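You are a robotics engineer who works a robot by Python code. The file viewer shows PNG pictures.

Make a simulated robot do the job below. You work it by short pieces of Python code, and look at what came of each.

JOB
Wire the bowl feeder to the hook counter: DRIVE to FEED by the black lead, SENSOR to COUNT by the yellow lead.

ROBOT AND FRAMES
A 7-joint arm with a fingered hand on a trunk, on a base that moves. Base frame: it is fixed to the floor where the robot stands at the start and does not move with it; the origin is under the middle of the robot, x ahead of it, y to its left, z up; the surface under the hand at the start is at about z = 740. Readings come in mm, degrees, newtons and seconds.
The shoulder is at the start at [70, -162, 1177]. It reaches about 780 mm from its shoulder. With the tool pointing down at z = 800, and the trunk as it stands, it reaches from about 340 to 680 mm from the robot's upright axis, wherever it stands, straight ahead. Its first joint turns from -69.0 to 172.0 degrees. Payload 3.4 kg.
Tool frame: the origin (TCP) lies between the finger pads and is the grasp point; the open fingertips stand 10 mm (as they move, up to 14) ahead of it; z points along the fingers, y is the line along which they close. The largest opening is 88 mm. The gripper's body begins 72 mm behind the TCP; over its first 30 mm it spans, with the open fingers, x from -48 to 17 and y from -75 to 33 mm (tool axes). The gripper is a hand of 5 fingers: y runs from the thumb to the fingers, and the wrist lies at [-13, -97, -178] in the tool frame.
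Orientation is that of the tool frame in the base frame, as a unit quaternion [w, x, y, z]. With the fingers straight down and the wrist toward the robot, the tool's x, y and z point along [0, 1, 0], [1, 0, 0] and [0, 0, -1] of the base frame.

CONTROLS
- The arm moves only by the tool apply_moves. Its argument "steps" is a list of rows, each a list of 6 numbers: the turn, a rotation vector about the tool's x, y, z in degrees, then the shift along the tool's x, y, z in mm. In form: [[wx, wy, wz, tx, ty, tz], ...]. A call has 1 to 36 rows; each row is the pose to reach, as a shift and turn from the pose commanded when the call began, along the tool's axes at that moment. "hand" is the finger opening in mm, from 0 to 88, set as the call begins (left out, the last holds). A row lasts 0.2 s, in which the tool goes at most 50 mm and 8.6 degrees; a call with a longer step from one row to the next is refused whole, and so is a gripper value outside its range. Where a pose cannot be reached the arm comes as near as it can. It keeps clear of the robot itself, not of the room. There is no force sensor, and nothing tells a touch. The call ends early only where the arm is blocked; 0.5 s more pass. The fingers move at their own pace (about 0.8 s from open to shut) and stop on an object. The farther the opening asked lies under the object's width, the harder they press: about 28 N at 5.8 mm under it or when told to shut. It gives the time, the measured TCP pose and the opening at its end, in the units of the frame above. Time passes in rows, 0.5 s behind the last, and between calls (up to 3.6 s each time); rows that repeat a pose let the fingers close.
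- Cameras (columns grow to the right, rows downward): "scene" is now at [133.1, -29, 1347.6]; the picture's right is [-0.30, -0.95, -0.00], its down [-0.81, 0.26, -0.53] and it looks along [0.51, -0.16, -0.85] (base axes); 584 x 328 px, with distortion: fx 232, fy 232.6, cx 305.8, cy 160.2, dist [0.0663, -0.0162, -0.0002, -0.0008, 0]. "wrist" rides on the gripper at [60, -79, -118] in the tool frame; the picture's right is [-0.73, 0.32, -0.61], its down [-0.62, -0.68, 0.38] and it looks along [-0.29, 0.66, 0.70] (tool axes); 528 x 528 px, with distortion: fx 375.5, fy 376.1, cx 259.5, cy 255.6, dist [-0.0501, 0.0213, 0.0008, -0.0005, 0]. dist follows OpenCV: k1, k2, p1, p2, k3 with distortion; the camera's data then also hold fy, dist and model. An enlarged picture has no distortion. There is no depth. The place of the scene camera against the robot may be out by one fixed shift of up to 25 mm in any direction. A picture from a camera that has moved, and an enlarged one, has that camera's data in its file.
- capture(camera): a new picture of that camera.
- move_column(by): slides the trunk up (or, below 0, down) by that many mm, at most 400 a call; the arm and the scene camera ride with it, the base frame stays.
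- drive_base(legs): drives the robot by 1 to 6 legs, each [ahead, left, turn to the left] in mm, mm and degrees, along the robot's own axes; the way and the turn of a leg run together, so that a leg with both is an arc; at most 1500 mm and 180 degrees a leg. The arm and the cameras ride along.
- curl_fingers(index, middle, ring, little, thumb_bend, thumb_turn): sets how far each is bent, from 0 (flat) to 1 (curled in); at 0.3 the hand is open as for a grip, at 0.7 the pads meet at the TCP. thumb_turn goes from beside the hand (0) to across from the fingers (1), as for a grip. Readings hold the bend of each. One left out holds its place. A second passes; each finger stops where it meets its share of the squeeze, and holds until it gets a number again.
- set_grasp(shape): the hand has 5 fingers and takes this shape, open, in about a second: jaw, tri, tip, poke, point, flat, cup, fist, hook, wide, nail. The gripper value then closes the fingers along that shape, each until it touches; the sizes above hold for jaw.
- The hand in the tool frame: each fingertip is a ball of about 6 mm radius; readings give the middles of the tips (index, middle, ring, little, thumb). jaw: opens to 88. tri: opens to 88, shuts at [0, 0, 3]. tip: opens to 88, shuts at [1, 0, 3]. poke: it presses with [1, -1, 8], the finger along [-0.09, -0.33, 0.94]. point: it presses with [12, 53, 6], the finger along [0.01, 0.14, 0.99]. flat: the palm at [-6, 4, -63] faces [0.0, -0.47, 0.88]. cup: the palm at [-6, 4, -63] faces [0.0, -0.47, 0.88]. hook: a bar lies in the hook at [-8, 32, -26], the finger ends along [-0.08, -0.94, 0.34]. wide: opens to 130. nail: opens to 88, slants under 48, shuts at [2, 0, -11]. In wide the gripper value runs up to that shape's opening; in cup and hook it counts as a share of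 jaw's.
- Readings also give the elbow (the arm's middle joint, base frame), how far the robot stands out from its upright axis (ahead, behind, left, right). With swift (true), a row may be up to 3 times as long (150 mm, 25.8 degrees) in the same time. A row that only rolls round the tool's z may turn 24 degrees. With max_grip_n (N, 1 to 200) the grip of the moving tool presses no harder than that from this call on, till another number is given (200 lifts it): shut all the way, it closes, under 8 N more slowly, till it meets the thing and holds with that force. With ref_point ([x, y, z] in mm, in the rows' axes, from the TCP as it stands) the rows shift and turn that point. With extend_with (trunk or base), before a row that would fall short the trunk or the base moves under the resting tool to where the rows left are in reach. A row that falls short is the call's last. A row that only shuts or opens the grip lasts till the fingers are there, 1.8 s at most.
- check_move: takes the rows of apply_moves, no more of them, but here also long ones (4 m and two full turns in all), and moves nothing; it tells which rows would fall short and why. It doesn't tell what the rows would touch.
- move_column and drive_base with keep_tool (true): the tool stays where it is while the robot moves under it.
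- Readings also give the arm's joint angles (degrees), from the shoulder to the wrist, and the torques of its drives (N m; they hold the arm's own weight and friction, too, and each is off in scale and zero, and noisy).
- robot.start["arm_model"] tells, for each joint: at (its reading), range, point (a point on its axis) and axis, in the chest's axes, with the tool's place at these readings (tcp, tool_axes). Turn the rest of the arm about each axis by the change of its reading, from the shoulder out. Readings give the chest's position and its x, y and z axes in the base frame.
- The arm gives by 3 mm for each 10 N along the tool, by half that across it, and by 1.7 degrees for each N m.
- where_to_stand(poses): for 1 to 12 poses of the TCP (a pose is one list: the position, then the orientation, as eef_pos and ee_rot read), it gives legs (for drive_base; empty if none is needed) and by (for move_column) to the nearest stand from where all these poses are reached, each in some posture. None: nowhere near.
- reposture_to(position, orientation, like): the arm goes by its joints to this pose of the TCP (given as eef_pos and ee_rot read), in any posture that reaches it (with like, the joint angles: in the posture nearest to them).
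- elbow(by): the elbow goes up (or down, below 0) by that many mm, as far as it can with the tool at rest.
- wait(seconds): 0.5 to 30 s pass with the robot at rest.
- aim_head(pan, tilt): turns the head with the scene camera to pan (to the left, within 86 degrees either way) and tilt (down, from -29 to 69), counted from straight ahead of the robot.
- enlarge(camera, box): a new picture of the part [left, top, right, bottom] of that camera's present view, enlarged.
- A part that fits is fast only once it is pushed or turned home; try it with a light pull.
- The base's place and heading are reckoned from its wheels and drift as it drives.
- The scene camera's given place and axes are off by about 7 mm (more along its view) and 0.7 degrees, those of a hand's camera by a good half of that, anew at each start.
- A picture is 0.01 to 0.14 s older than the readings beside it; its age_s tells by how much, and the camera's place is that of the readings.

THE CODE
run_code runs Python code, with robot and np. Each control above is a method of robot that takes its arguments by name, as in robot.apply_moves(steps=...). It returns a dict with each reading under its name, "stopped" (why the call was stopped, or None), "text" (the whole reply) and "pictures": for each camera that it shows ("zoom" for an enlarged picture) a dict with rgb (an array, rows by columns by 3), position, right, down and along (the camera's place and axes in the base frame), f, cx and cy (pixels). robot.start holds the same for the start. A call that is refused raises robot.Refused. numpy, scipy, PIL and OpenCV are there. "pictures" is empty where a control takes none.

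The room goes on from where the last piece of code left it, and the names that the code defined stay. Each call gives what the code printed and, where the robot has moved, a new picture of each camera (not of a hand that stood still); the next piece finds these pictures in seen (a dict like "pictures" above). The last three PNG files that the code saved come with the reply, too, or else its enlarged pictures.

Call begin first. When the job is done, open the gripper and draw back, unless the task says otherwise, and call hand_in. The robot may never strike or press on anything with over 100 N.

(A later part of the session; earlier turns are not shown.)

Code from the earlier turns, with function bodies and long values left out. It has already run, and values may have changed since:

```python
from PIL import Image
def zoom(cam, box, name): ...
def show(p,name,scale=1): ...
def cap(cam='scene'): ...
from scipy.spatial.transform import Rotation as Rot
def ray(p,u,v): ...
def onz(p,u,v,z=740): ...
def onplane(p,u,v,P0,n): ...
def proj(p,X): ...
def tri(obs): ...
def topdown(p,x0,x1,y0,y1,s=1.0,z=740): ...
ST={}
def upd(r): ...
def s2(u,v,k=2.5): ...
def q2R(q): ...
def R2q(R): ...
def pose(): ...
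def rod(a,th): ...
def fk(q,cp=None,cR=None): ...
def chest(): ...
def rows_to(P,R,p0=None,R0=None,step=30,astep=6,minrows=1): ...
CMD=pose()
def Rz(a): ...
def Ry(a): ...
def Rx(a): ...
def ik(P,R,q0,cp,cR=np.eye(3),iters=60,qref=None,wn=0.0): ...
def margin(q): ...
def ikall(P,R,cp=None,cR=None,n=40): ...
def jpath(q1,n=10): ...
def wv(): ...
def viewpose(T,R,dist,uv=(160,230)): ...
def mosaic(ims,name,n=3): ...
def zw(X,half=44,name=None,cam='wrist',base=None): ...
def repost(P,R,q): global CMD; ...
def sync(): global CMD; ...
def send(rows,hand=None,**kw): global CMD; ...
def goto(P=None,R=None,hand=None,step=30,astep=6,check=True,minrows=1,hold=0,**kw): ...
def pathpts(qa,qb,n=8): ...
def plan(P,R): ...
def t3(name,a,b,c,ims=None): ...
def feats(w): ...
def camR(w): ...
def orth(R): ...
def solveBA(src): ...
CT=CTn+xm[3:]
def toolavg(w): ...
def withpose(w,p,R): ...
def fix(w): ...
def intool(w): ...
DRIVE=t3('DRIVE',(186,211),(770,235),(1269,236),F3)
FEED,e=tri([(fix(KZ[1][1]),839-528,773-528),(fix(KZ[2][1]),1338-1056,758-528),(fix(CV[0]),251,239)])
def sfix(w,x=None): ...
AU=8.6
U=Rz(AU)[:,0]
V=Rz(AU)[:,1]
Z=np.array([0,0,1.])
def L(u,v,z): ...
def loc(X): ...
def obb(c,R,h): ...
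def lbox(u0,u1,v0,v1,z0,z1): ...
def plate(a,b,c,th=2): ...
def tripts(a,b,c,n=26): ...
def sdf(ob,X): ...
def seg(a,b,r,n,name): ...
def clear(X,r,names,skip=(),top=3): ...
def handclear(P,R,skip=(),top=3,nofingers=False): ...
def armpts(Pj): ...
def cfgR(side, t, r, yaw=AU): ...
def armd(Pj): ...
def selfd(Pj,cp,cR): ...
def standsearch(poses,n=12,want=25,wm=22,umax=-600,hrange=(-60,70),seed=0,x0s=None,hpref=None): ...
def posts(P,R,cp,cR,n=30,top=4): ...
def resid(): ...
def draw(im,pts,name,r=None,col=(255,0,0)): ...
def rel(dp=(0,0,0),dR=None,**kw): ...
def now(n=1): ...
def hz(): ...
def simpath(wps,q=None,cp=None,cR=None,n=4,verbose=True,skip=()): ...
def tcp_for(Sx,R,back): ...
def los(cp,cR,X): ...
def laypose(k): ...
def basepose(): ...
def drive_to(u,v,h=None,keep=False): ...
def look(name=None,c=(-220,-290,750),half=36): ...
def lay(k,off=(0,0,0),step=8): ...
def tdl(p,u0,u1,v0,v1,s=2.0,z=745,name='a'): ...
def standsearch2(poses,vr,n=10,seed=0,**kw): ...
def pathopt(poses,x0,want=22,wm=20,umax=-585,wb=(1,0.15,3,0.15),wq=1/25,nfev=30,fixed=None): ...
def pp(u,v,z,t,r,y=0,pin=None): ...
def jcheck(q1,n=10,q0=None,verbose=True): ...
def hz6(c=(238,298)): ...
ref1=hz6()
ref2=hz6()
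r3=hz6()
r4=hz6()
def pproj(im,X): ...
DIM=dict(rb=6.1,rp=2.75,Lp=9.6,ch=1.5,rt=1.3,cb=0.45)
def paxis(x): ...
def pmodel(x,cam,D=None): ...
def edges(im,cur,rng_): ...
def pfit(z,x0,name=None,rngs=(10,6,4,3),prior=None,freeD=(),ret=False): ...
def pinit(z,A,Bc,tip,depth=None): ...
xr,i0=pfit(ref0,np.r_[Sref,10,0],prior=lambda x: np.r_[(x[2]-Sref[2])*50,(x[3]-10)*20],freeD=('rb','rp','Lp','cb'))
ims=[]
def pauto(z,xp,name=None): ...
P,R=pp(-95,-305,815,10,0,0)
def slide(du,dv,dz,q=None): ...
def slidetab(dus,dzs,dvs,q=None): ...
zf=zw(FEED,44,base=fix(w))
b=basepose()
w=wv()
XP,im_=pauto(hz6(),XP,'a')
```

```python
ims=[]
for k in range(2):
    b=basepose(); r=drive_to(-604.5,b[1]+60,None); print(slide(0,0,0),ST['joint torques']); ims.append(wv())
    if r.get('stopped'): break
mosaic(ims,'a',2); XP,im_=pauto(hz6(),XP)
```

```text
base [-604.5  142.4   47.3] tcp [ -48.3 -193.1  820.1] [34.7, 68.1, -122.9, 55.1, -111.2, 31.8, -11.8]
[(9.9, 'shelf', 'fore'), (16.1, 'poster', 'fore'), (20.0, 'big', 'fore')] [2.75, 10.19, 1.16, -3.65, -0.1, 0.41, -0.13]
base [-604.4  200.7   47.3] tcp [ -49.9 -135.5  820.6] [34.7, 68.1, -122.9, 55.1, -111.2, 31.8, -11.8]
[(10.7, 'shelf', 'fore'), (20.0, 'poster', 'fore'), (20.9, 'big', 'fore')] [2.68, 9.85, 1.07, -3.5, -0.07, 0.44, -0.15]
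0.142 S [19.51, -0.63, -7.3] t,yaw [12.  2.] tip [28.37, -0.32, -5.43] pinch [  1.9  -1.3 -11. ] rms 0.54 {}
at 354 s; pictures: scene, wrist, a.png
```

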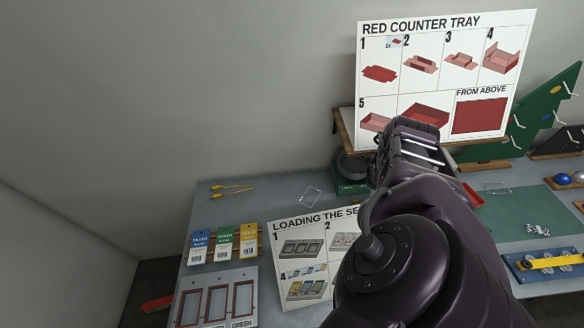

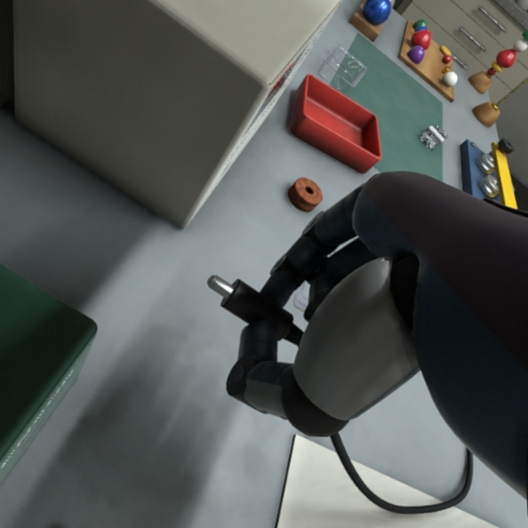

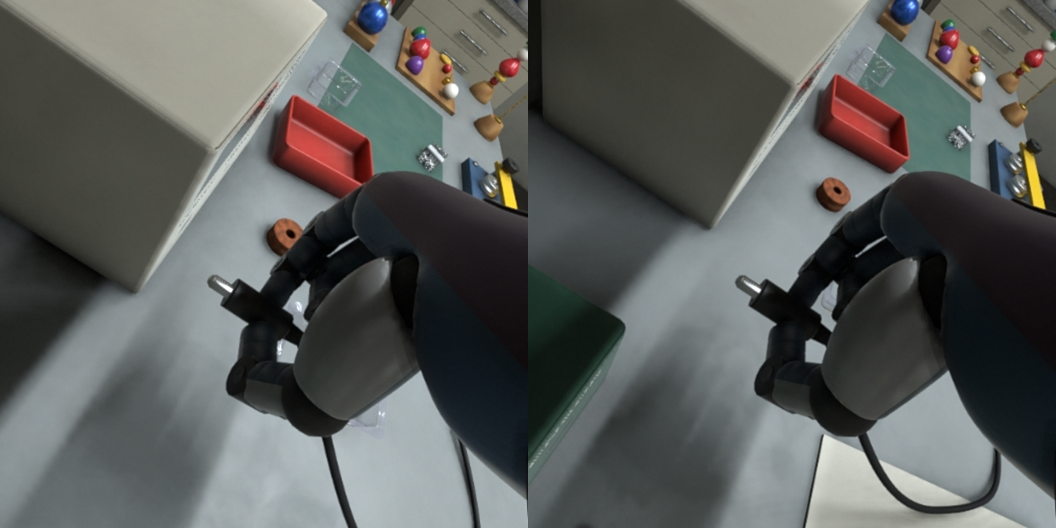

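```python
ims=[]
for dv in (68,68):
    b=basepose(); r=drive_to(-606,b[1]+dv,None); print(slide(0,0,0)); ims.append(wv())
    if r.get('stopped'): break
mosaic(ims,'a',2); XP,im_=pauto(hz6(),XP)
slidetab([-30,-20,-10,0],[-50,-25,0],[0])
```

```text
base [-604.6  264.8   47.2] tcp [-50.8 -70.8 820.4] [34.6, 68.1, -122.9, 55.0, -111.1, 31.7, -11.9]
[(11.2, 'shelf', 'fore'), (21.4, 'big', 'fore'), (24.7, 'poster', 'fore')]
base [-606.4  333.4   47.2] tcp [-52.7  -2.1 820.4] [34.6, 68.1, -122.9, 55.0, -111.1, 31.7, -11.9]
[(28.2, 'shelf', 'fore'), (28.6, 'poster', 'fore'), (37.3, 'shelf', 'wrist')]
0.138 S [19.44, -1.11, -7.26] t,yaw [12.3  0.6] tip [28.29, -1.01, -5.33] pinch [  1.9  -1.3 -11.1] rms 0.67 {}
dz -50 du -30 -17p
dz -50 du -20  -8p
dz -50 du -10   0p
dz -50 du 0  10p
dz -25 du -30  -8p
dz -25 du -20   0p
dz -25 du -10   9p
dz -25 du 0  19p
dz 0 du -30   1p
dz 0 du -20  10p
dz 0 du -10  19p
dz 0 du 0  28s
at 357 s; pictures: scene, wrist, a.png
```

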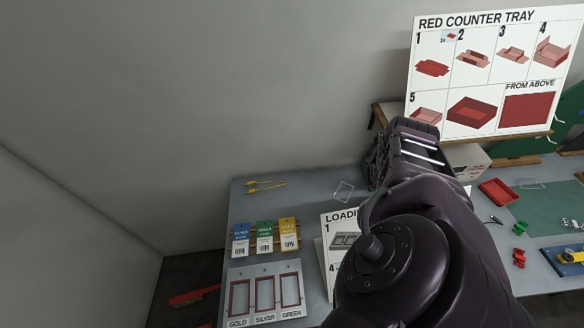

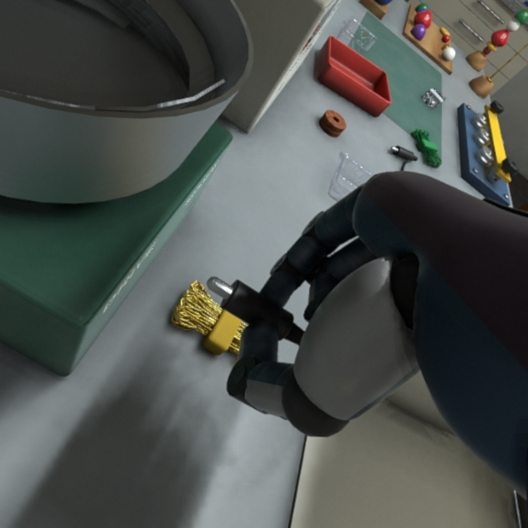

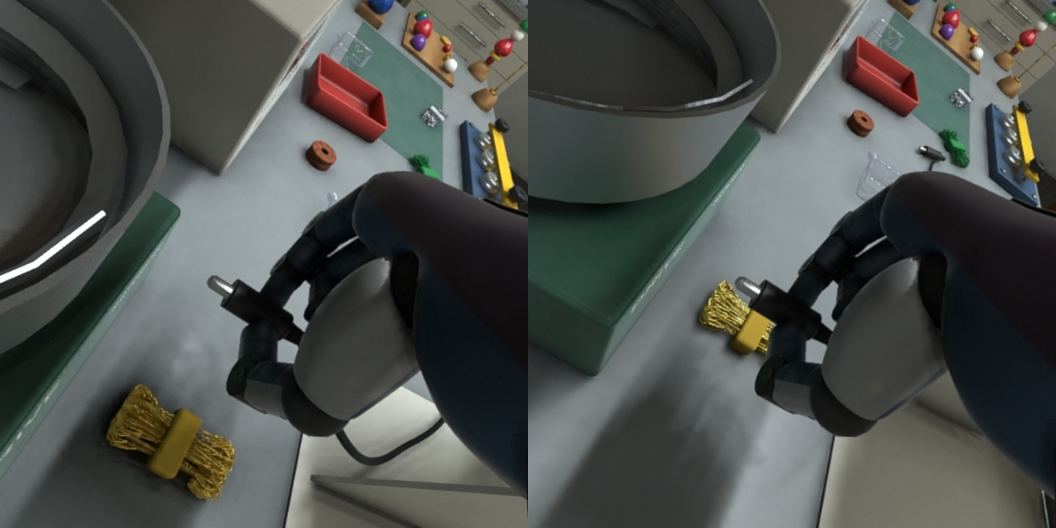

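```python
b=basepose(); x0=np.r_[b[0],b[1],b[2],ST['chest position'][2],ST['joint angles']]
PC=[pp(-52,0,830,12,0),pp(-80,0,790,14,0),pp(-50,0,781,12,0),pp(-18,0,780,18,0)]
XC_=pathopt(PC,x0,wb=(2,2,10,0.05),wq=1/15,wm=12,want=20,umax=-588,nfev=40)
```

```text
cost 11.9
[-52.  -2. 818.] [-588.  153.   80. 1282.] [  35.   88. -135.   90. -123.   31.   30.] mg 12 [(22.2, 'shelf', 'fore'), (33.5, 'poster', 'fore')] [(35.4, 'poster', 'wrist'), (42.6, 'bowl', 'index')]
[-79.  -1. 778.] [-588.  153.   80. 1247.] [  34.   87. -135.   96. -133.   35.   44.] mg 12 [(7.7, 'poster', 'fore'), (42.6, 'shelf', 'fore')] [(22.8, 'poster', 'wrist'), (27.2, 'gusset', 'little')]
[-50.  -2. 769.] [-588.  153.   80. 1236.] [  35.   88. -135.   89. -122.   30.   30.] mg 12 [(29.4, 'shelf', 'fore'), (32.5, 'poster', 'fore')] [(19.4, 'gold', 'index'), (40.0, 'feeder', 'thumb')]
[-16.  -1. 768.] [-588.  153.   80. 1227.] [  35.   88. -135.   86. -125.   31.   34.] mg 12 [(25.6, 'shelf', 'fore'), (42.3, 'poster', 'fore')] [(8.5, 'feeder', 'thumb'), (14.5, 'bowl', 'index')]
at 357 s; pictures: none, as the robot has not moved
```

```python
def selfmotion(P,R,cp,cR,q0,steps=range(-4,5),d=6):
    out={}
    q,e=ik(P,R,q0,cp,cR)
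    if e>2e-3: return out
    out[0]=q
    for sg in (1,-1):
        qq=q.copy()
        for k in range(1,max(steps)+1):
            p,Rt,Pj,Aj,_=fk(qq,cp,cR); J=np.vstack([np.cross(Aj,p-Pj).T/200,Aj.T]); n=np.linalg.svd(J)[2][-1]; n*=np.sign(n[2])
            q2,e=ik(P,R,qq+sg*d*n/np.abs(n).max(),cp,cR)
            if e>2e-3 or margin(q2)<1: break
            qq=q2; out[sg*k]=qq
    return out
P,R=pp(-68,0,785,13,0)
for bu,bv,h,cz in [(-606,333,47,1290),(-588,333,47,1290),(-588,333,47,1230),(-588,400,47,1230),(-588,333,58,1230),(-588,300,60,1250)]:
    cp,cR=L(bu,bv,cz),Rz(AU+h); sm=selfmotion(P,R,cp,cR,ST['joint angles']); print(bu,bv,h,cz)
    for k in sorted(sm):
        if k<=0: Pj=fk(sm[k],cp,cR)[2]; print('   ',k,sm[k].round(),clear(*armpts(Pj),top=2),loc(Pj[3]).round())
```

```text
-606 333 47 1290
    -3 [  50.   70. -143.   68. -124.   31.   10.] [(0.0, 'poster', 'fore'), (55.1, 'shelf', 'fore')] [-181.  137. 1196.]
    -2 [  46.   72. -137.   68. -125.   33.    7.] [(-1.2, 'poster', 'fore'), (54.9, 'shelf', 'fore')] [-185.  130. 1196.]
    -1 [  43.   73. -131.   68. -126.   34.    6.] [(-2.4, 'poster', 'fore'), (54.9, 'shelf', 'fore')] [-188.  124. 1196.]
    0 [  39.   74. -125.   68. -127.   35.    4.] [(-3.5, 'poster', 'fore'), (55.1, 'shelf', 'fore')] [-192.  119. 1195.]
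-588 333 47 1290
    -3 [  50.   72. -143.   72. -131.   33.   16.] [(5.1, 'poster', 'fore'), (49.0, 'shelf', 'fore')] [-165.  131. 1200.]
    -2 [  46.   73. -137.   72. -131.   35.   14.] [(3.8, 'poster', 'fore'), (48.8, 'shelf', 'fore')] [-168.  124. 1200.]
    -1 [  42.   74. -131.   72. -132.   36.   11.] [(2.6, 'poster', 'fore'), (48.8, 'shelf', 'fore')] [-172.  118. 1200.]
    0 [  38.   75. -125.   72. -132.   37.   10.] [(1.5, 'poster', 'fore'), (49.0, 'shelf', 'fore')] [-175.  113. 1200.]
-588 333 47 1230
    -3 [  64.   88. -142.   87. -135.   45.    4.] [(-2.7, 'poster', 'fore'), (47.3, 'shelf', 'fore')] [-186.   79. 1197.]
    -2 [  59.   88. -136.   87. -135.   45.    4.] [(-3.1, 'poster', 'fore'), (47.6, 'shelf', 'fore')] [-187.   78. 1197.]
    -1 [  53.   88. -130.   87. -135.   45.    3.] [(-3.4, 'poster', 'fore'), (47.8, 'shelf', 'fore')] [-188.   77. 1197.]
    0 [  47.   88. -124.   87. -135.   46.    3.] [(-3.7, 'poster', 'fore'), (48.0, 'shelf', 'fore')] [-189.   76. 1196.]
-588 400 47 1230
    -3 [  56.   87. -144.   76. -134.   30.    5.] [(-2.3, 'poster', 'fore'), (58.4, 'shelf', 'fore')] [-188.  144. 1192.]
    -2 [  51.   87. -138.   76. -134.   31.    4.] [(-2.7, 'poster', 'fore'), (58.5, 'shelf', 'fore')] [-190.  142. 1192.]
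    -1 [  45.   87. -132.   76. -134.   31.    3.] [(-3.1, 'poster', 'fore'), (58.6, 'shelf', 'fore')] [-191.  141. 1192.]
    0 [  39.   88. -126.   76. -134.   31.    3.] [(-3.4, 'poster', 'fore'), (58.6, 'shelf', 'fore')] [-192.  140. 1192.]
-588 333 58 1230
    -3 [  50.   89. -146.   84. -138.   31.   21.] [(8.0, 'poster', 'fore'), (48.8, 'shelf', 'fore')] [-154.  145. 1199.]
    -2 [  44.   89. -140.   84. -138.   31.   21.] [(7.9, 'poster', 'fore'), (48.8, 'shelf', 'fore')] [-154.  144. 1199.]
    -1 [  38.   89. -134.   84. -138.   31.   21.] [(7.8, 'poster', 'fore'), (48.7, 'shelf', 'fore')] [-154.  144. 1199.]
    0 [  33.   89. -128.   84. -138.   31.   21.] [(7.7, 'poster', 'fore'), (48.7, 'shelf', 'fore')] [-154.  144. 1200.]
-588 300 60 1250
    -3 [  47.   84. -145.   83. -137.   31.   27.] [(10.9, 'poster', 'fore'), (44.8, 'shelf', 'fore')] [-141.  145. 1201.]
    -2 [  42.   85. -139.   83. -137.   32.   26.] [(10.5, 'poster', 'fore'), (44.5, 'shelf', 'fore')] [-142.  141. 1201.]
    -1 [  37.   85. -133.   83. -136.   33.   25.] [(10.1, 'poster', 'fore'), (44.2, 'shelf', 'fore')] [-144.  138. 1202.]
    0 [  31.   86. -127.   83. -136.   33.   24.] [(9.7, 'poster', 'fore'), (44.0, 'shelf', 'fore')] [-145.  136. 1202.]
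at 357 s; pictures: none, as the robot has not moved
```

```python
drive_to(-592,333,None,keep=True); print(slide(0,0,0))
slidetab([0,3],[-49],[0])
def plugR(x,roll=0):
    # tool orientation that puts the plug's axis along the socket's axis
    a=paxis(x); R0=cfgR(1,x[3],roll); aw=R0@a
    return Rot.align_vectors([U],[aw])[0].as_matrix()@R0
def tippos(x): return x[:3]+paxis(x)*DIM['Lp']
upd(robot.move_column(by=-48)); sync(); print(slide(0,0,0),loc(CMD[0]))
w=resid(); z=hz6(); XP,im_=pauto(z,XP)
sz=zw(DRIVE,44,base=fix(w)); mosaic([im_,draw(fix(sz),[DRIVE],None)],'a',2)
```

```text
base [-592.1  335.    47.2] tcp [-53.7  -1.4 820. ] [34.8, 69.5, -123.3, 59.7, -116.9, 32.6, -5.5]
[(27.0, 'shelf', 'fore'), (30.4, 'poster', 'fore'), (38.3, 'shelf', 'wrist')]
dz -49 du 0  14p
dz -49 du 3  17p
[(15.2, 'poster', 'fore'), (24.1, 'gold', 'index'), (37.4, 'table', 'thumb')] [-53.7  -2.  774.2]
meas-cmd [0.04, -0.17, -0.89] [0.02, 0.0, 0.02] w 6.9
0.132 S [20.17, -2.51, -9.03] t,yaw [14.2  0.8] tip [28.95, -2.38, -6.81] pinch [  2.7  -2.8 -13.4] rms 0.86 {}
at 360 s; pictures: scene, wrist, a.png
```

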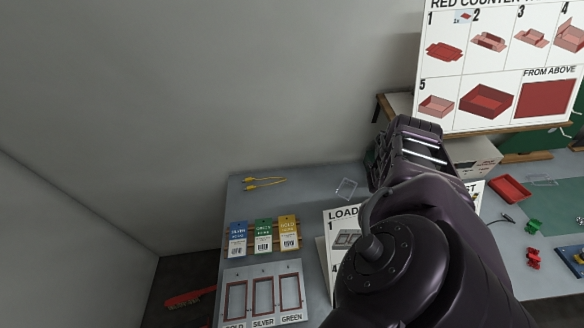

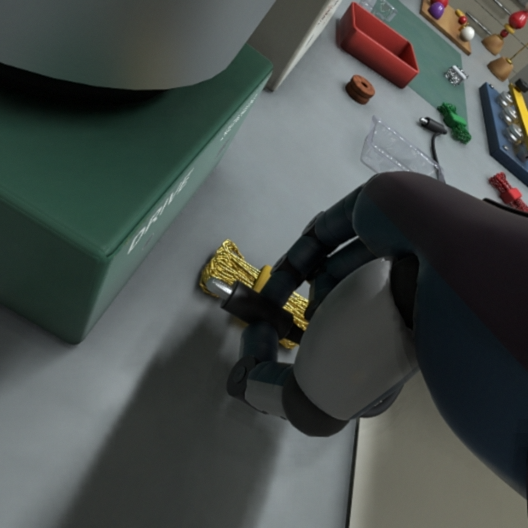

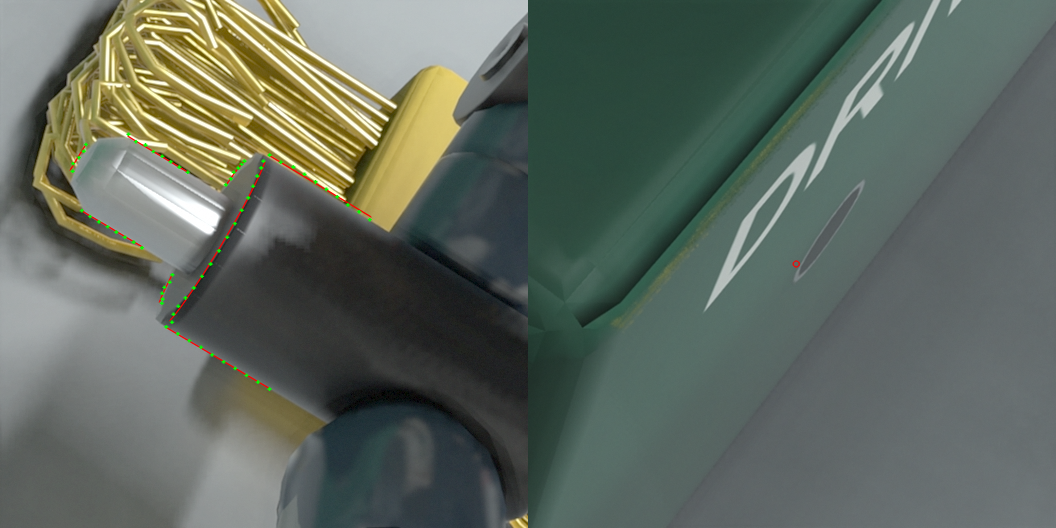

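```python
OFFS=[]
def est():
    w=wv(); p,R=toolavg(w); OFFS.append((p-CMD[0],Rot.from_matrix(R@CMD[1].T).as_rotvec()))
    dp=np.mean([o[0] for o in OFFS],0); dr=np.mean([o[1] for o in OFFS],0)
    print('off',(p-CMD[0]).round(1),'mean',dp.round(2).tolist(),np.degrees(dr).round(2).tolist())
    return w,CMD[0]+dp,Rot.from_rotvec(dr).as_matrix()@CMD[1]
PINP=np.array([2.0,-1.4,-11.3])
_pfit=pfit
def pauto(z,xp,name=None,sig=0.35):
    best=None
    import io,contextlib
    pr=lambda x: (x[:3]-18*paxis(x)-PINP)/sig
    for dt,dy in [(0,0),(-6,0),(6,0),(0,-5),(0,5)]:
        x0=xp.copy(); x0[3]+=dt; x0[4]+=dy; x0[:3]=PINP+18*paxis(x0)
        f=io.StringIO()
        with contextlib.redirect_stdout(f): x,img=pfit(z,x0,rngs=(14,8,4,3),prior=pr)
        E=edges(intool(z),pmodel(x,CT),1.5); sc=np.mean([min(e[2],0.15) for c in E for e in c])
        if best is None or sc>best[0]: best=(sc,x,img,f.getvalue())
    print(round(best[0],3),best[3].strip())
    if name: Image.fromarray(best[2]).save(name+'.png')
    return best[1],best[2]
w,p_,R_=est()
SK=onz(withpose(sz,p_,R_),301,231,780.2); print('socket',loc(SK))
XP,im_=pauto(z,XP)
def aim(x,gap,SK,R=None,b=(0,0),**kw):
    R=plugR(x) if R is None else R
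    dp=np.mean([o[0] for o in OFFS],0)
    return goto(SK-gap*U+b[0]*V+b[1]*Z-R@tippos(x)-dp,R,**kw)
aim(XP,14,SK,step=4,astep=1); print(slide(0,0,0),ST['joint angles'])
w,p_,R_=est(); z=hz6(); XP,im_=pauto(z,XP)
sz=zw(SK,44,base=withpose(w,p_,R_)); mosaic([im_,draw(withpose(sz,p_,R_),[SK],None)],'a',2)
```

```text
off [ 0.  -0.2 -0.9] mean [0.04, -0.17, -0.89] [0.02, 0.0, 0.02]
socket [ -0.3  -3.7 780.2]
0.137 S [19.56, -1.4, -7.39] t,yaw [13.9  0.9] tip [28.35, -1.26, -5.22] pinch [  2.1  -1.7 -11.7] rms 0.87 {}
[(11.0, 'poster', 'fore'), (17.3, 'gold', 'index'), (30.5, 'table', 'thumb')] [32.0, 66.5, -123.4, 54.2, -119.6, 29.8, -0.8]
off [ 1.4 -1.3 -2.7] mean [0.71, -0.73, -1.79] [-0.09, 0.07, 0.03]
0.114 S [19.55, -1.48, -7.25] t,yaw [13.8  0.4] tip [28.35, -1.42, -5.09] pinch [  2.1  -1.6 -11.5] rms 0.77 {}
at 361 s; pictures: scene, wrist, a.png
```

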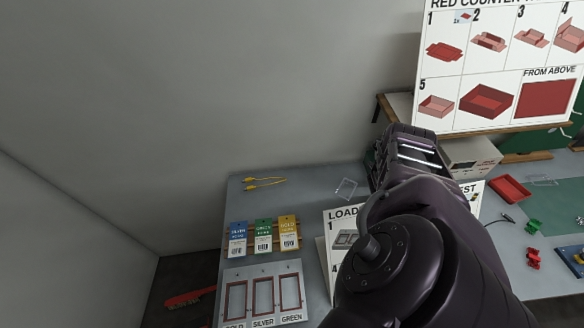

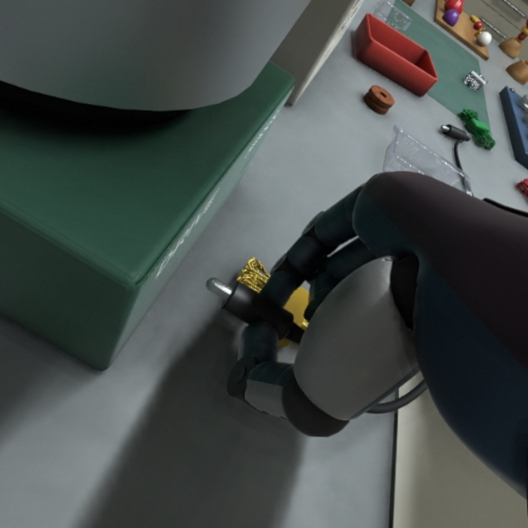

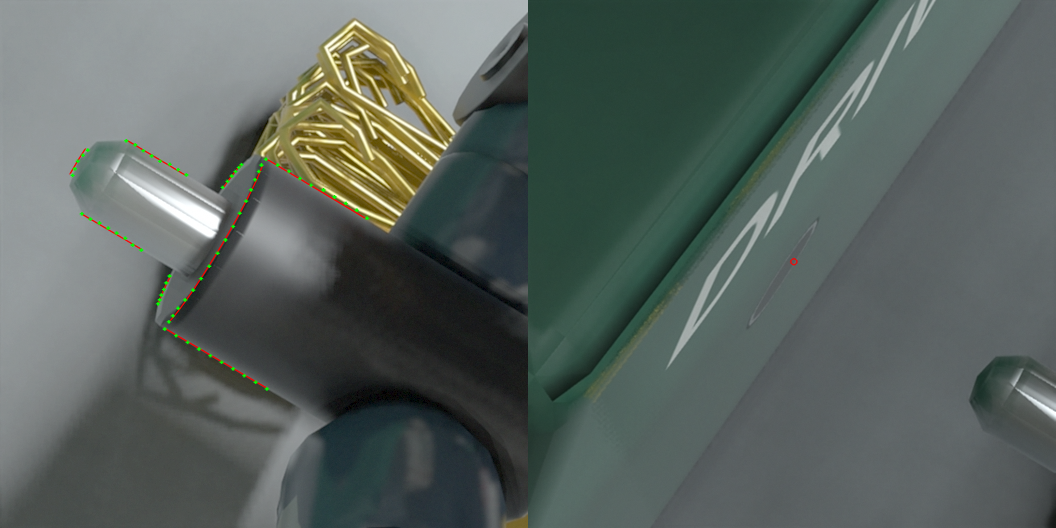

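```python
def sock_tool(sz,uv,p,R,zs=780.2):
    X=onz(withpose(sz,p,R),*uv,zs); return X,R.T@(X-p)
pa,Ra=toolavg(sz); print(loc(sock_tool(sz,(255,273),pa,Ra)[0]),loc(sock_tool(sz,(255,273),p_,R_)[0]))
pm=(pa+p_)/2; SK,St=sock_tool(sz,(255,273),pm,R_)
d=R_@(St-tippos(XP)); print('tip->socket (u,v,z)',np.array([d@U,d@V,d[2]]).round(2), 'axis',(Rz(-AU)@R_@paxis(XP)).round(3).tolist())
rel(d-7*U,step=2); 
w,p_,R_=est(); z=hz6(); XP,im_=pauto(z,XP); pa,Ra=toolavg(w)
sz=zw((195,280),44,base=w); mosaic([im_,draw(withpose(sz,(pa+p_)/2,R_),[SK],None)],'a',2); print(slide(0,0,0))
```

```text
[  0.3  -2.5 780.2] [ -0.2  -2.5 780.2]
tip->socket (u,v,z) [13.4  1.9  1.5] axis [1.0, 0.009, -0.0]
lag [-0.4  0.2 -3.4] 0.3 None
off [-0.2  0.9 -3.8] mean [0.41, -0.2, -2.45] [-0.12, 0.08, 0.03]
0.108 S [19.32, -1.21, -6.99] t,yaw [14.3  0.4] tip [28.1, -1.15, -4.75] pinch [  1.9  -1.3 -11.4] rms 0.76 {}
[(14.6, 'poster', 'fore'), (17.2, 'gold', 'index'), (26.1, 'feeder', 'thumb')]
at 362 s; pictures: scene, wrist, a.png
```

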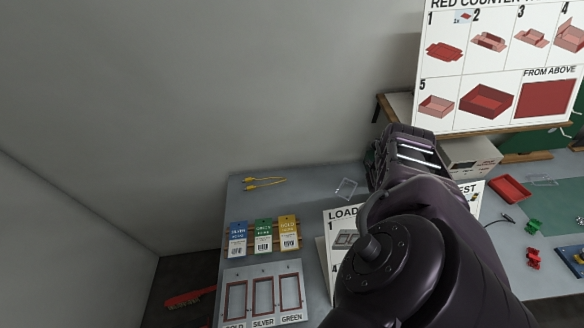

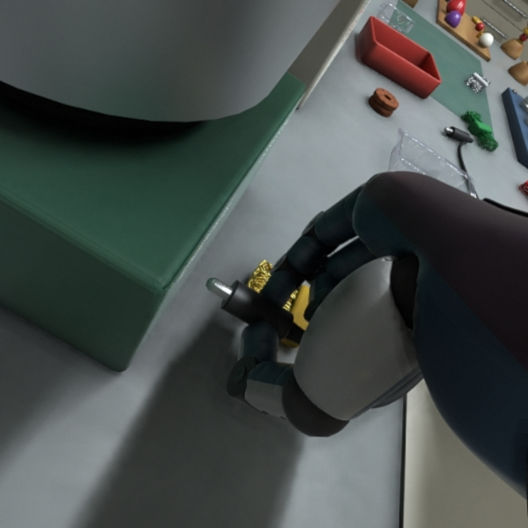

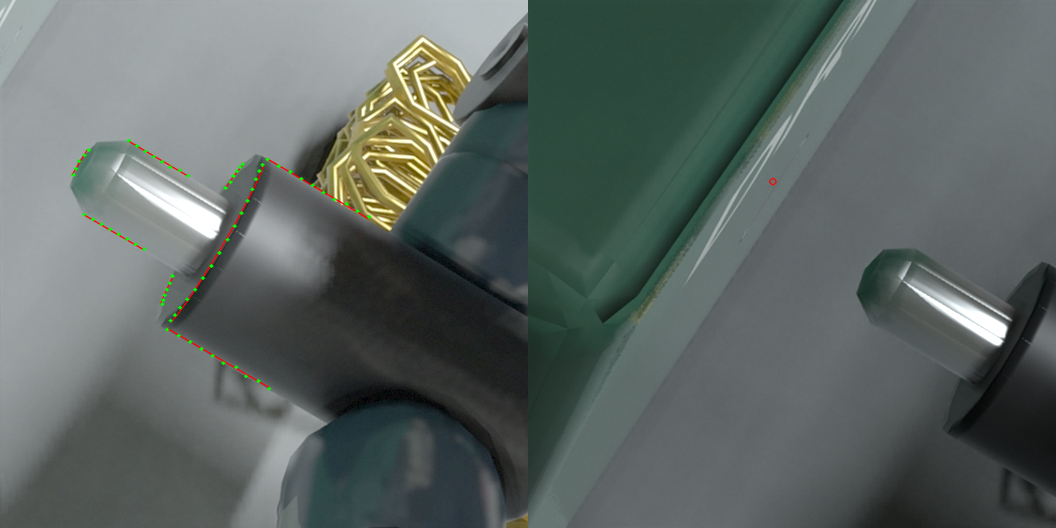

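```python
def delta(sz,uv,x,zs=780.2,tp=None):
    p,R=toolavg(sz); X,St=sock_tool(sz,uv,p,R,zs); d=R@(St-(tippos(x) if tp is None else tp))
    print('socket',loc(X).round(2),'tip->socket',np.array([d@U,d@V,d[2]]).round(2),'off',(p-CMD[0]).round(1),'chest z',ST['chest position'][2]); return d
d=delta(sz,(247.5,188.5),XP); print(ST['joint torques'],ST['joint angles'])
upd(robot.wait(seconds=1)); print(np.array(ST['eef_pos'])-CMD[0])
rel(d-7*U,step=1,hold=2)
sz=zw((195,280),44,base=w); z=hz6(); XP,im_=pauto(z,XP); pa,Ra=toolavg(sz); print(pa-CMD[0],sz['tp']-CMD[0],ST['chest position'],ST['joint angles'])
mosaic([im_,draw(fix(sz),[SK],None)],'a',2)
```

```text
socket [ -0.6  -1.1 780.2] tip->socket [ 7.4 -0.4  1.9] off [-0.2  0.9 -3.8] chest z 1311.9
[3.1, 9.63, 0.52, -3.54, -0.07, 0.42, -0.14] [32.5, 66.2, -123.2, 53.2, -117.8, 30.0, -3.0]
[-0.5 -0.  -3.4]
lag [ 0.8  0.4 -2.9] 0.3 None
0.111 S [19.34, -1.29, -6.99] t,yaw [14.2  0.4] tip [28.13, -1.23, -4.77] pinch [  1.9  -1.4 -11.4] rms 0.7 {}
[ 0.6 -0.8 -2.5] [ 0.8  0.4 -2.9] [-97.6, 646.7, 1311.9] [32.8, 66.7, -123.1, 53.9, -118.3, 30.2, -2.9]
at 364 s; pictures: scene, wrist, a.png
```

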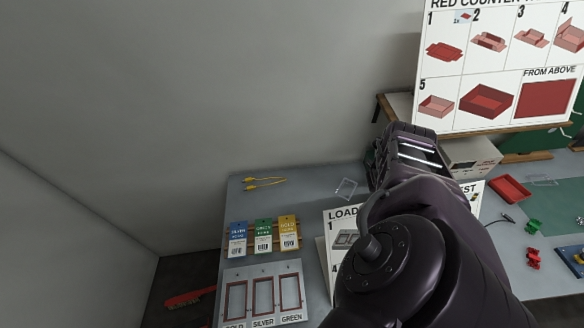

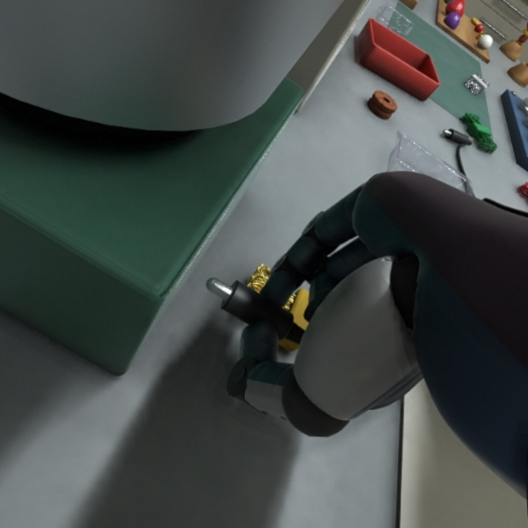

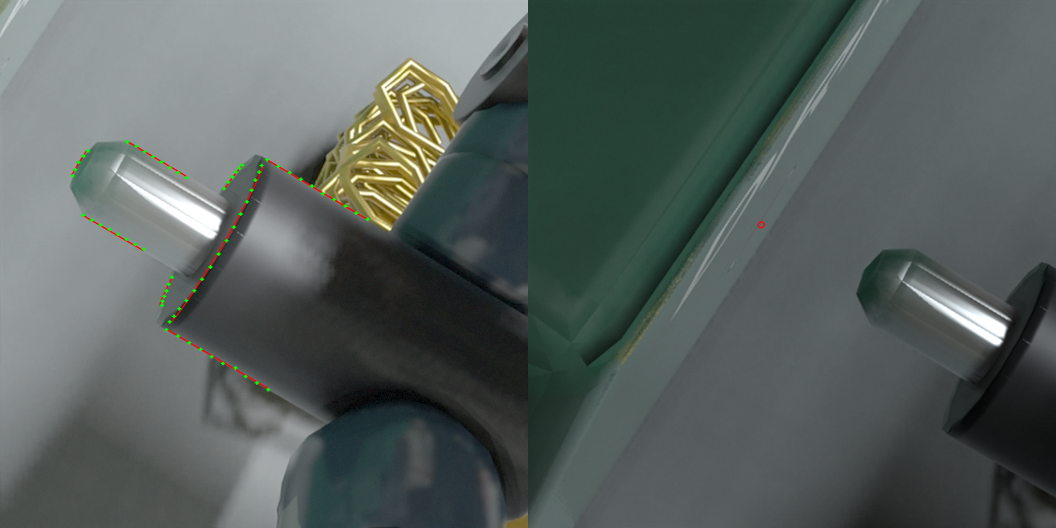

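```python
d=delta(sz,(234.5,218.5),XP)
lat=d-(d@U)*U
rel(lat*0.5+4*U,step=1,hold=1); s1=zw((205,285),44,base=w); print(toolavg(s1)[0]-CMD[0])
rel(4*U,step=1,hold=1); s2_=zw((205,285),44,base=w); print(toolavg(s2_)[0]-CMD[0])
rel(3*U,step=1,hold=1); s3=zw((205,285),44,base=w); print(toolavg(s3)[0]-CMD[0])
mosaic([s1,s2_,s3],'a',3)
```

```text
socket [  0.1  -3.  780.2] tip->socket [ 7.2 -0.2 -1.3] off [ 0.6 -0.8 -2.5] chest z 1311.9
lag [-0.2  1.1 -2.8] 0.3 None
[ 0.3  0.6 -2.2]
[ 0.3  1.3 -2.4]
lag [-2.3 -1.2 -3.2] 0.3 None
[-1.8 -0.8 -3. ]
at 368 s; pictures: scene, wrist, a.png
```

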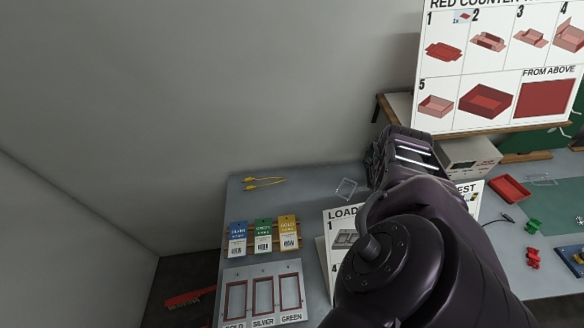

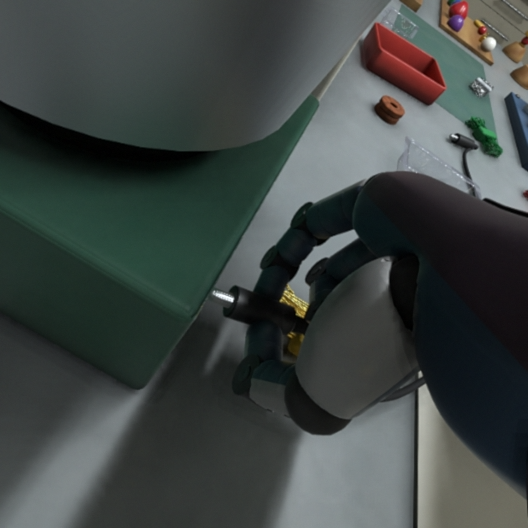

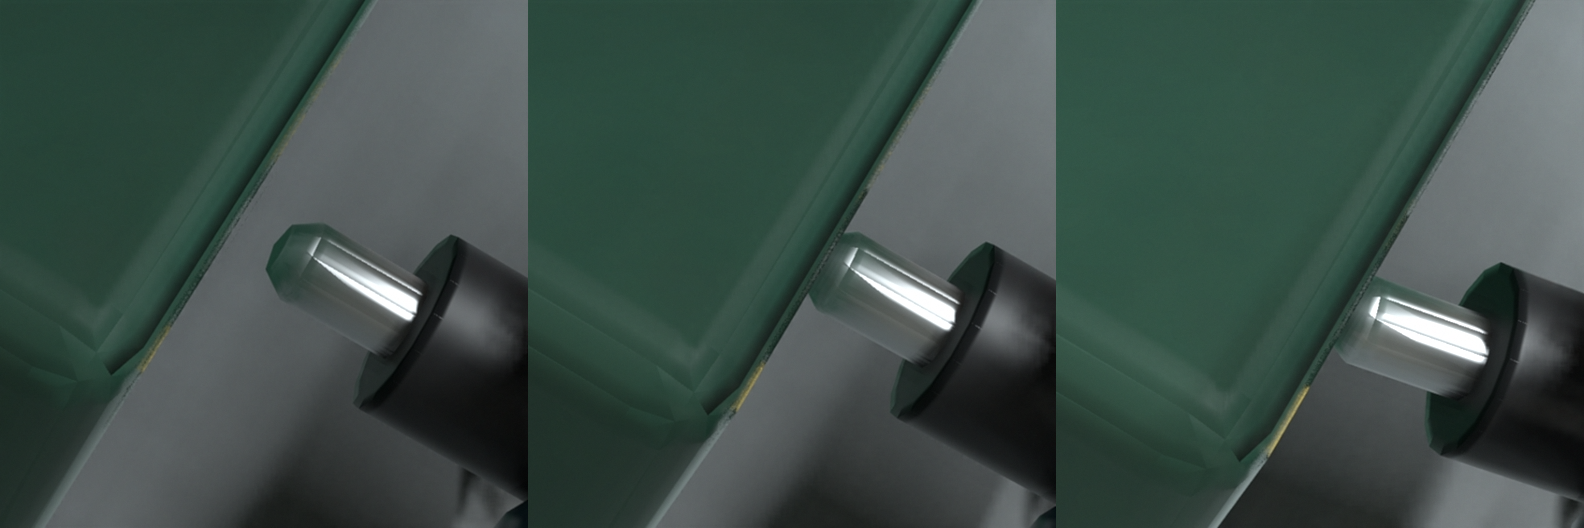

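```python
z=hz6(); Xc,im0=pauto(z,XP+[0,0,0,0,-8],sig=1.0); zc=hz(); print(ST['fingertips'])
rel(-5*U,step=1,hold=1); z=hz6(); X1,im1=pauto(z,XP); print(toolavg(z)[0]-CMD[0])
rel(-14*U,step=3,hold=1); z=hz6(); X2,im2=pauto(z,X1); print(ST['fingertips'])
sz=zw((180,265),44,base=w); 
mosaic([im0,zc,im1,im2,draw(fix(sz),[SK],None),hz()],'a',3); print(slide(0,0,0))
```

```text
0.088 S [18.71, -4.19, -7.51] t,yaw [20.8 -8.2] tip [27.09, -5.49, -4.32] pinch [  2.1  -1.6 -13.8] rms 0.81 {}
[[5.5, 8.0, -9.5], [-7.0, -1.9, -49.3], [-21.8, -4.0, -54.8], [-31.2, -5.0, -59.2], [0.5, -11.8, -12.1]]
0.124 S [19.89, -0.01, -7.43] t,yaw [11.6  4.6] tip [28.74, 0.72, -5.61] pinch [  2.3  -1.5 -11. ] rms 0.63 {}
[ 1.   0.2 -2.1]
lag [ 0.2  0.2 -3.7] 0.3 None
0.108 S [19.78, -0.39, -7.78] t,yaw [11.8  3.4] tip [28.63, 0.16, -5.93] pinch [  2.2  -1.5 -11.5] rms 0.78 {}
[[2.6, 8.1, -10.5], [-7.0, -1.9, -49.3], [-21.8, -4.0, -54.8], [-31.2, -5.0, -59.2], [3.4, -11.9, -11.9]]
[(11.6, 'poster', 'fore'), (18.2, 'gold', 'index'), (31.3, 'table', 'thumb')]
at 371 s; pictures: scene, wrist, a.png
```

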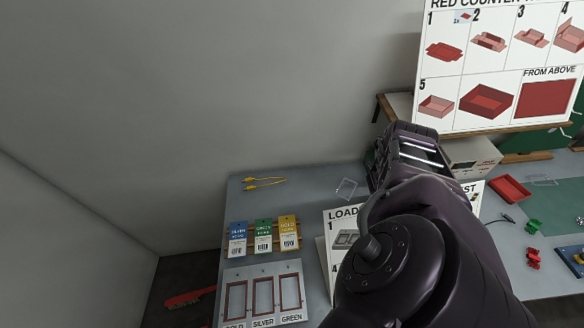

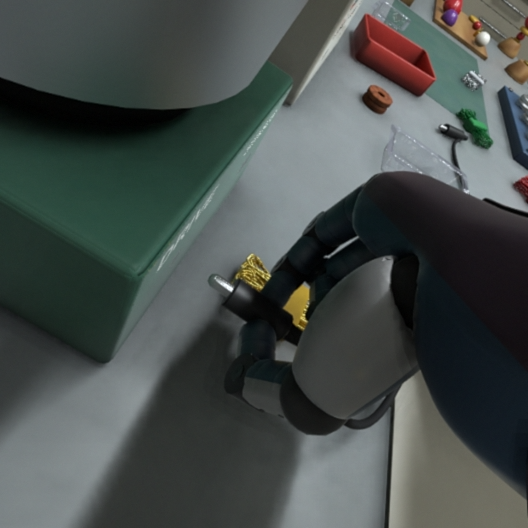

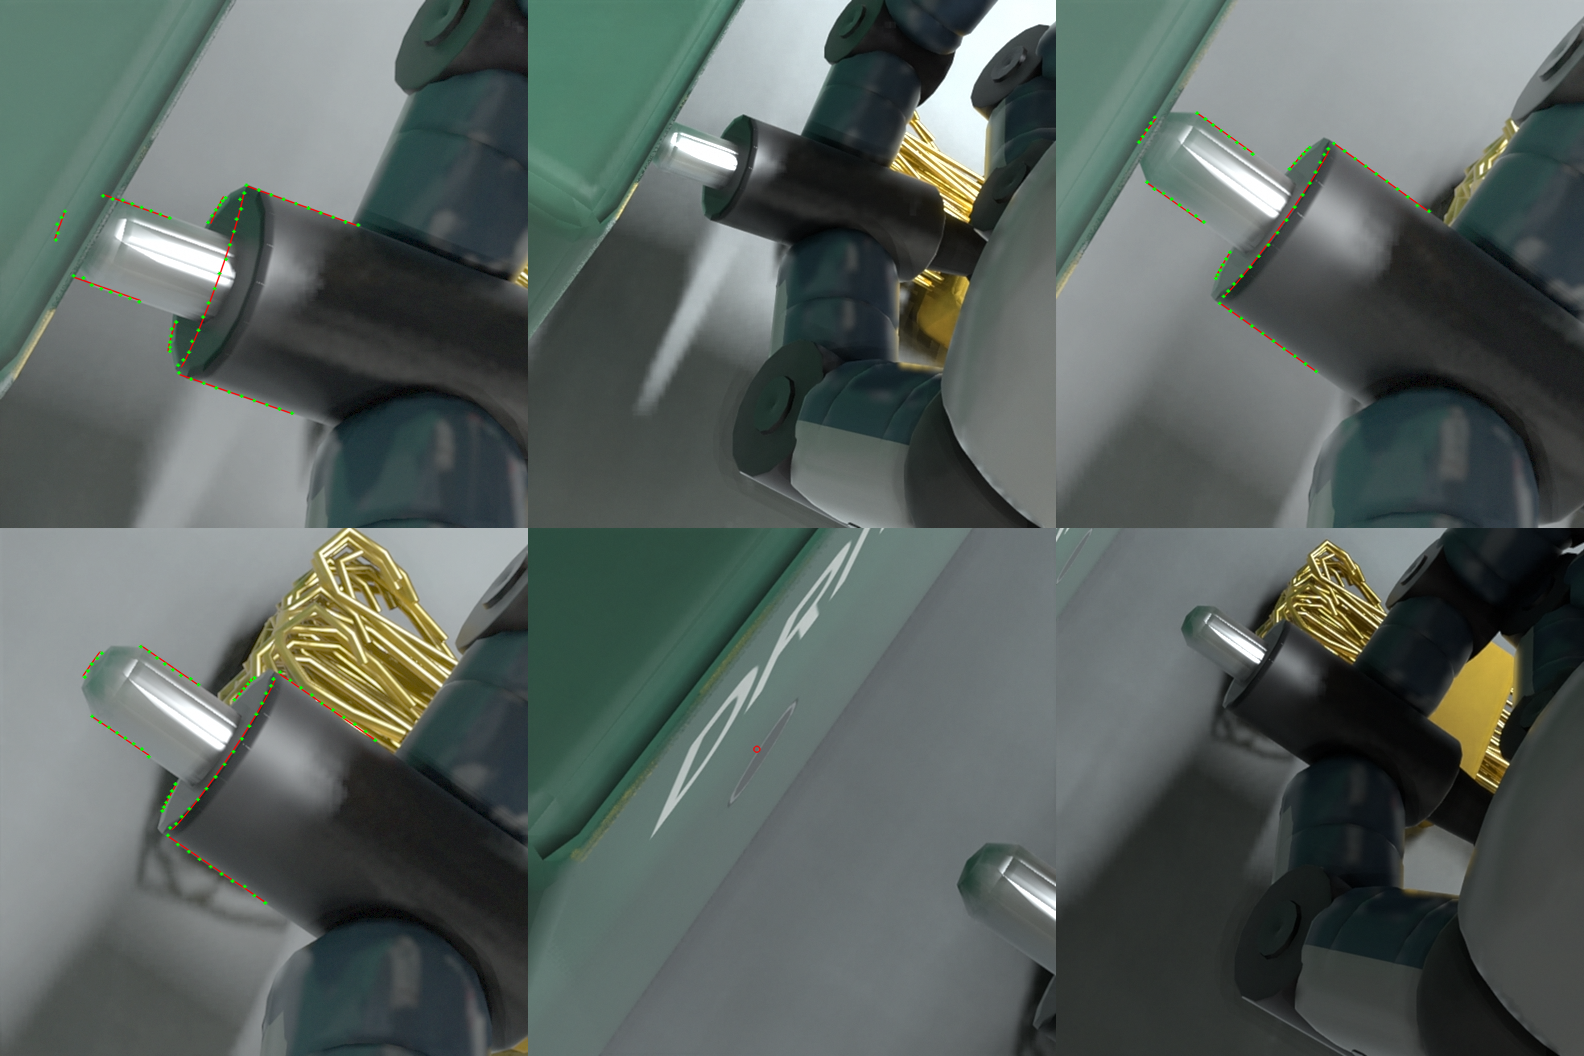

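```python
BL_={'rgb':np.zeros((528,528,3))}
def z6(c): return zw(c,44,base=BL_)
LM=[]
def enh(im,g=0.6,lo=1,hi=99.5):
    a=im['rgb'].astype(float) if isinstance(im,dict) else im.astype(float); l,h=np.percentile(a,lo),np.percentile(a,hi)
    return (255*np.clip((a-l)/(h-l),0,1)**g).astype(np.uint8)
LM.append(z6((165,265)))
rel(5*U+[0,0,0.8],step=2,hold=1); LM.append(z6((175,270)))
rel(4*U,step=2,hold=1); LM.append(z6((185,275)))
for z in LM: print(toolavg(z)[0]-CMD[0])
mosaic([enh(z,0.9) for z in LM],'a',3)
```

```text
[-8.5 -0.7 -4.2]
[-3.6  1.1 -2.2]
[ 0.3  0.9 -1.8]
at 373 s; pictures: scene, wrist, a.png
```

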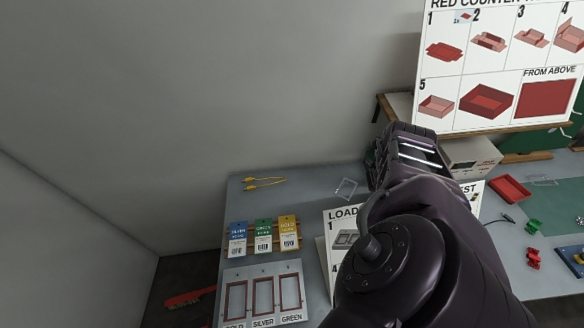

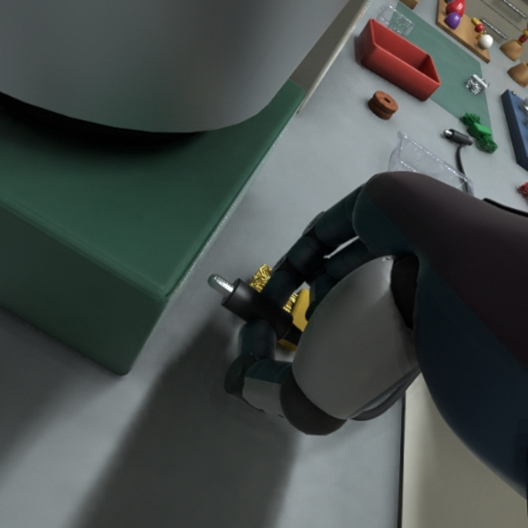

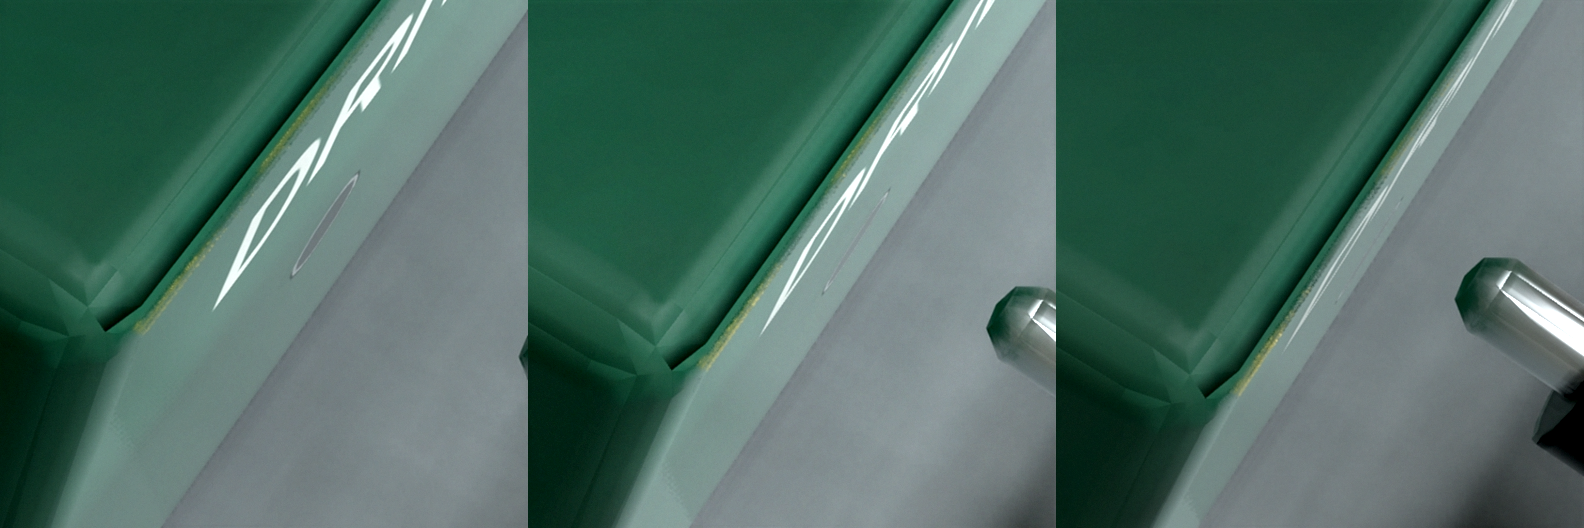

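```python
LMS=[(325,225),(328,241.5),(313.5,251)]; LMV=[(104,331),(144,371),(150,398)]
def uvz(d): return np.array([d@U,d@V,d[2]])
for hz_ in (811,813,815):
    print(hz_,[uvz(onz(fix(z),*v,hz_)-onz(fix(z),*s,780.2)).round(2).tolist() for z,s,v in zip(LM,LMS,LMV)])
DV=np.mean([onz(fix(z),*v,813)-onz(fix(z),*s,780.2) for z,s,v in zip(LM,LMS,LMV)],0)
def report(z,vuv,x):
    p,R=toolavg(z); S=onz(fix(z),*vuv,813)-DV; T=p+R@tippos(x); d=S-T
    bdir=T-fix(z)['position']; bdir-=U*(bdir@U); bdir/=np.linalg.norm(bdir); adir=np.cross(U,bdir)
    print('tip->socket uvz',uvz(d).round(2),'a',round(d@adir,2),'b',round(d@bdir,2),'adir',uvz(adir).round(2),'bdir',uvz(bdir).round(2)); return d,adir,bdir
x1,i1=pauto(s1,XP); report(s1,(100,374),x1)
x2,i2=pauto(s2_,XP); report(s2_,(178,415),x2)
mosaic([enh(s1,.9),enh(s2_,.9),enh(s3,.9)],'a',3)
```

```text
811 [[2.14, 31.78, 30.8], [1.85, 31.87, 30.8], [1.86, 31.87, 30.8]]
813 [[1.84, 32.91, 32.8], [1.67, 32.98, 32.8], [1.76, 32.97, 32.8]]
815 [[1.54, 34.04, 34.8], [1.48, 34.1, 34.8], [1.66, 34.07, 34.8]]
0.11 S [19.3, -1.53, -6.96] t,yaw [13.4 -0.7] tip [28.11, -1.64, -4.86] pinch [  1.8  -1.3 -11.1] rms 0.67 {}
tip->socket uvz [ 2.7 -1.3 -1. ] a -0.51 b 1.54 adir [ 0.   0.8 -0.6] bdir [ 0.  -0.6 -0.8]
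0.086 S [18.81, -1.61, -6.81] t,yaw [16.1 -0. ] tip [27.52, -1.62, -4.3] pinch [  1.5  -1.6 -11.8] rms 0.72 {}
tip->socket uvz [-0.5 -1.3 -0.1] a -1.05 b 0.83 adir [-0.   0.8 -0.6] bdir [ 0.  -0.6 -0.8]
at 373 s; pictures: a.png
```

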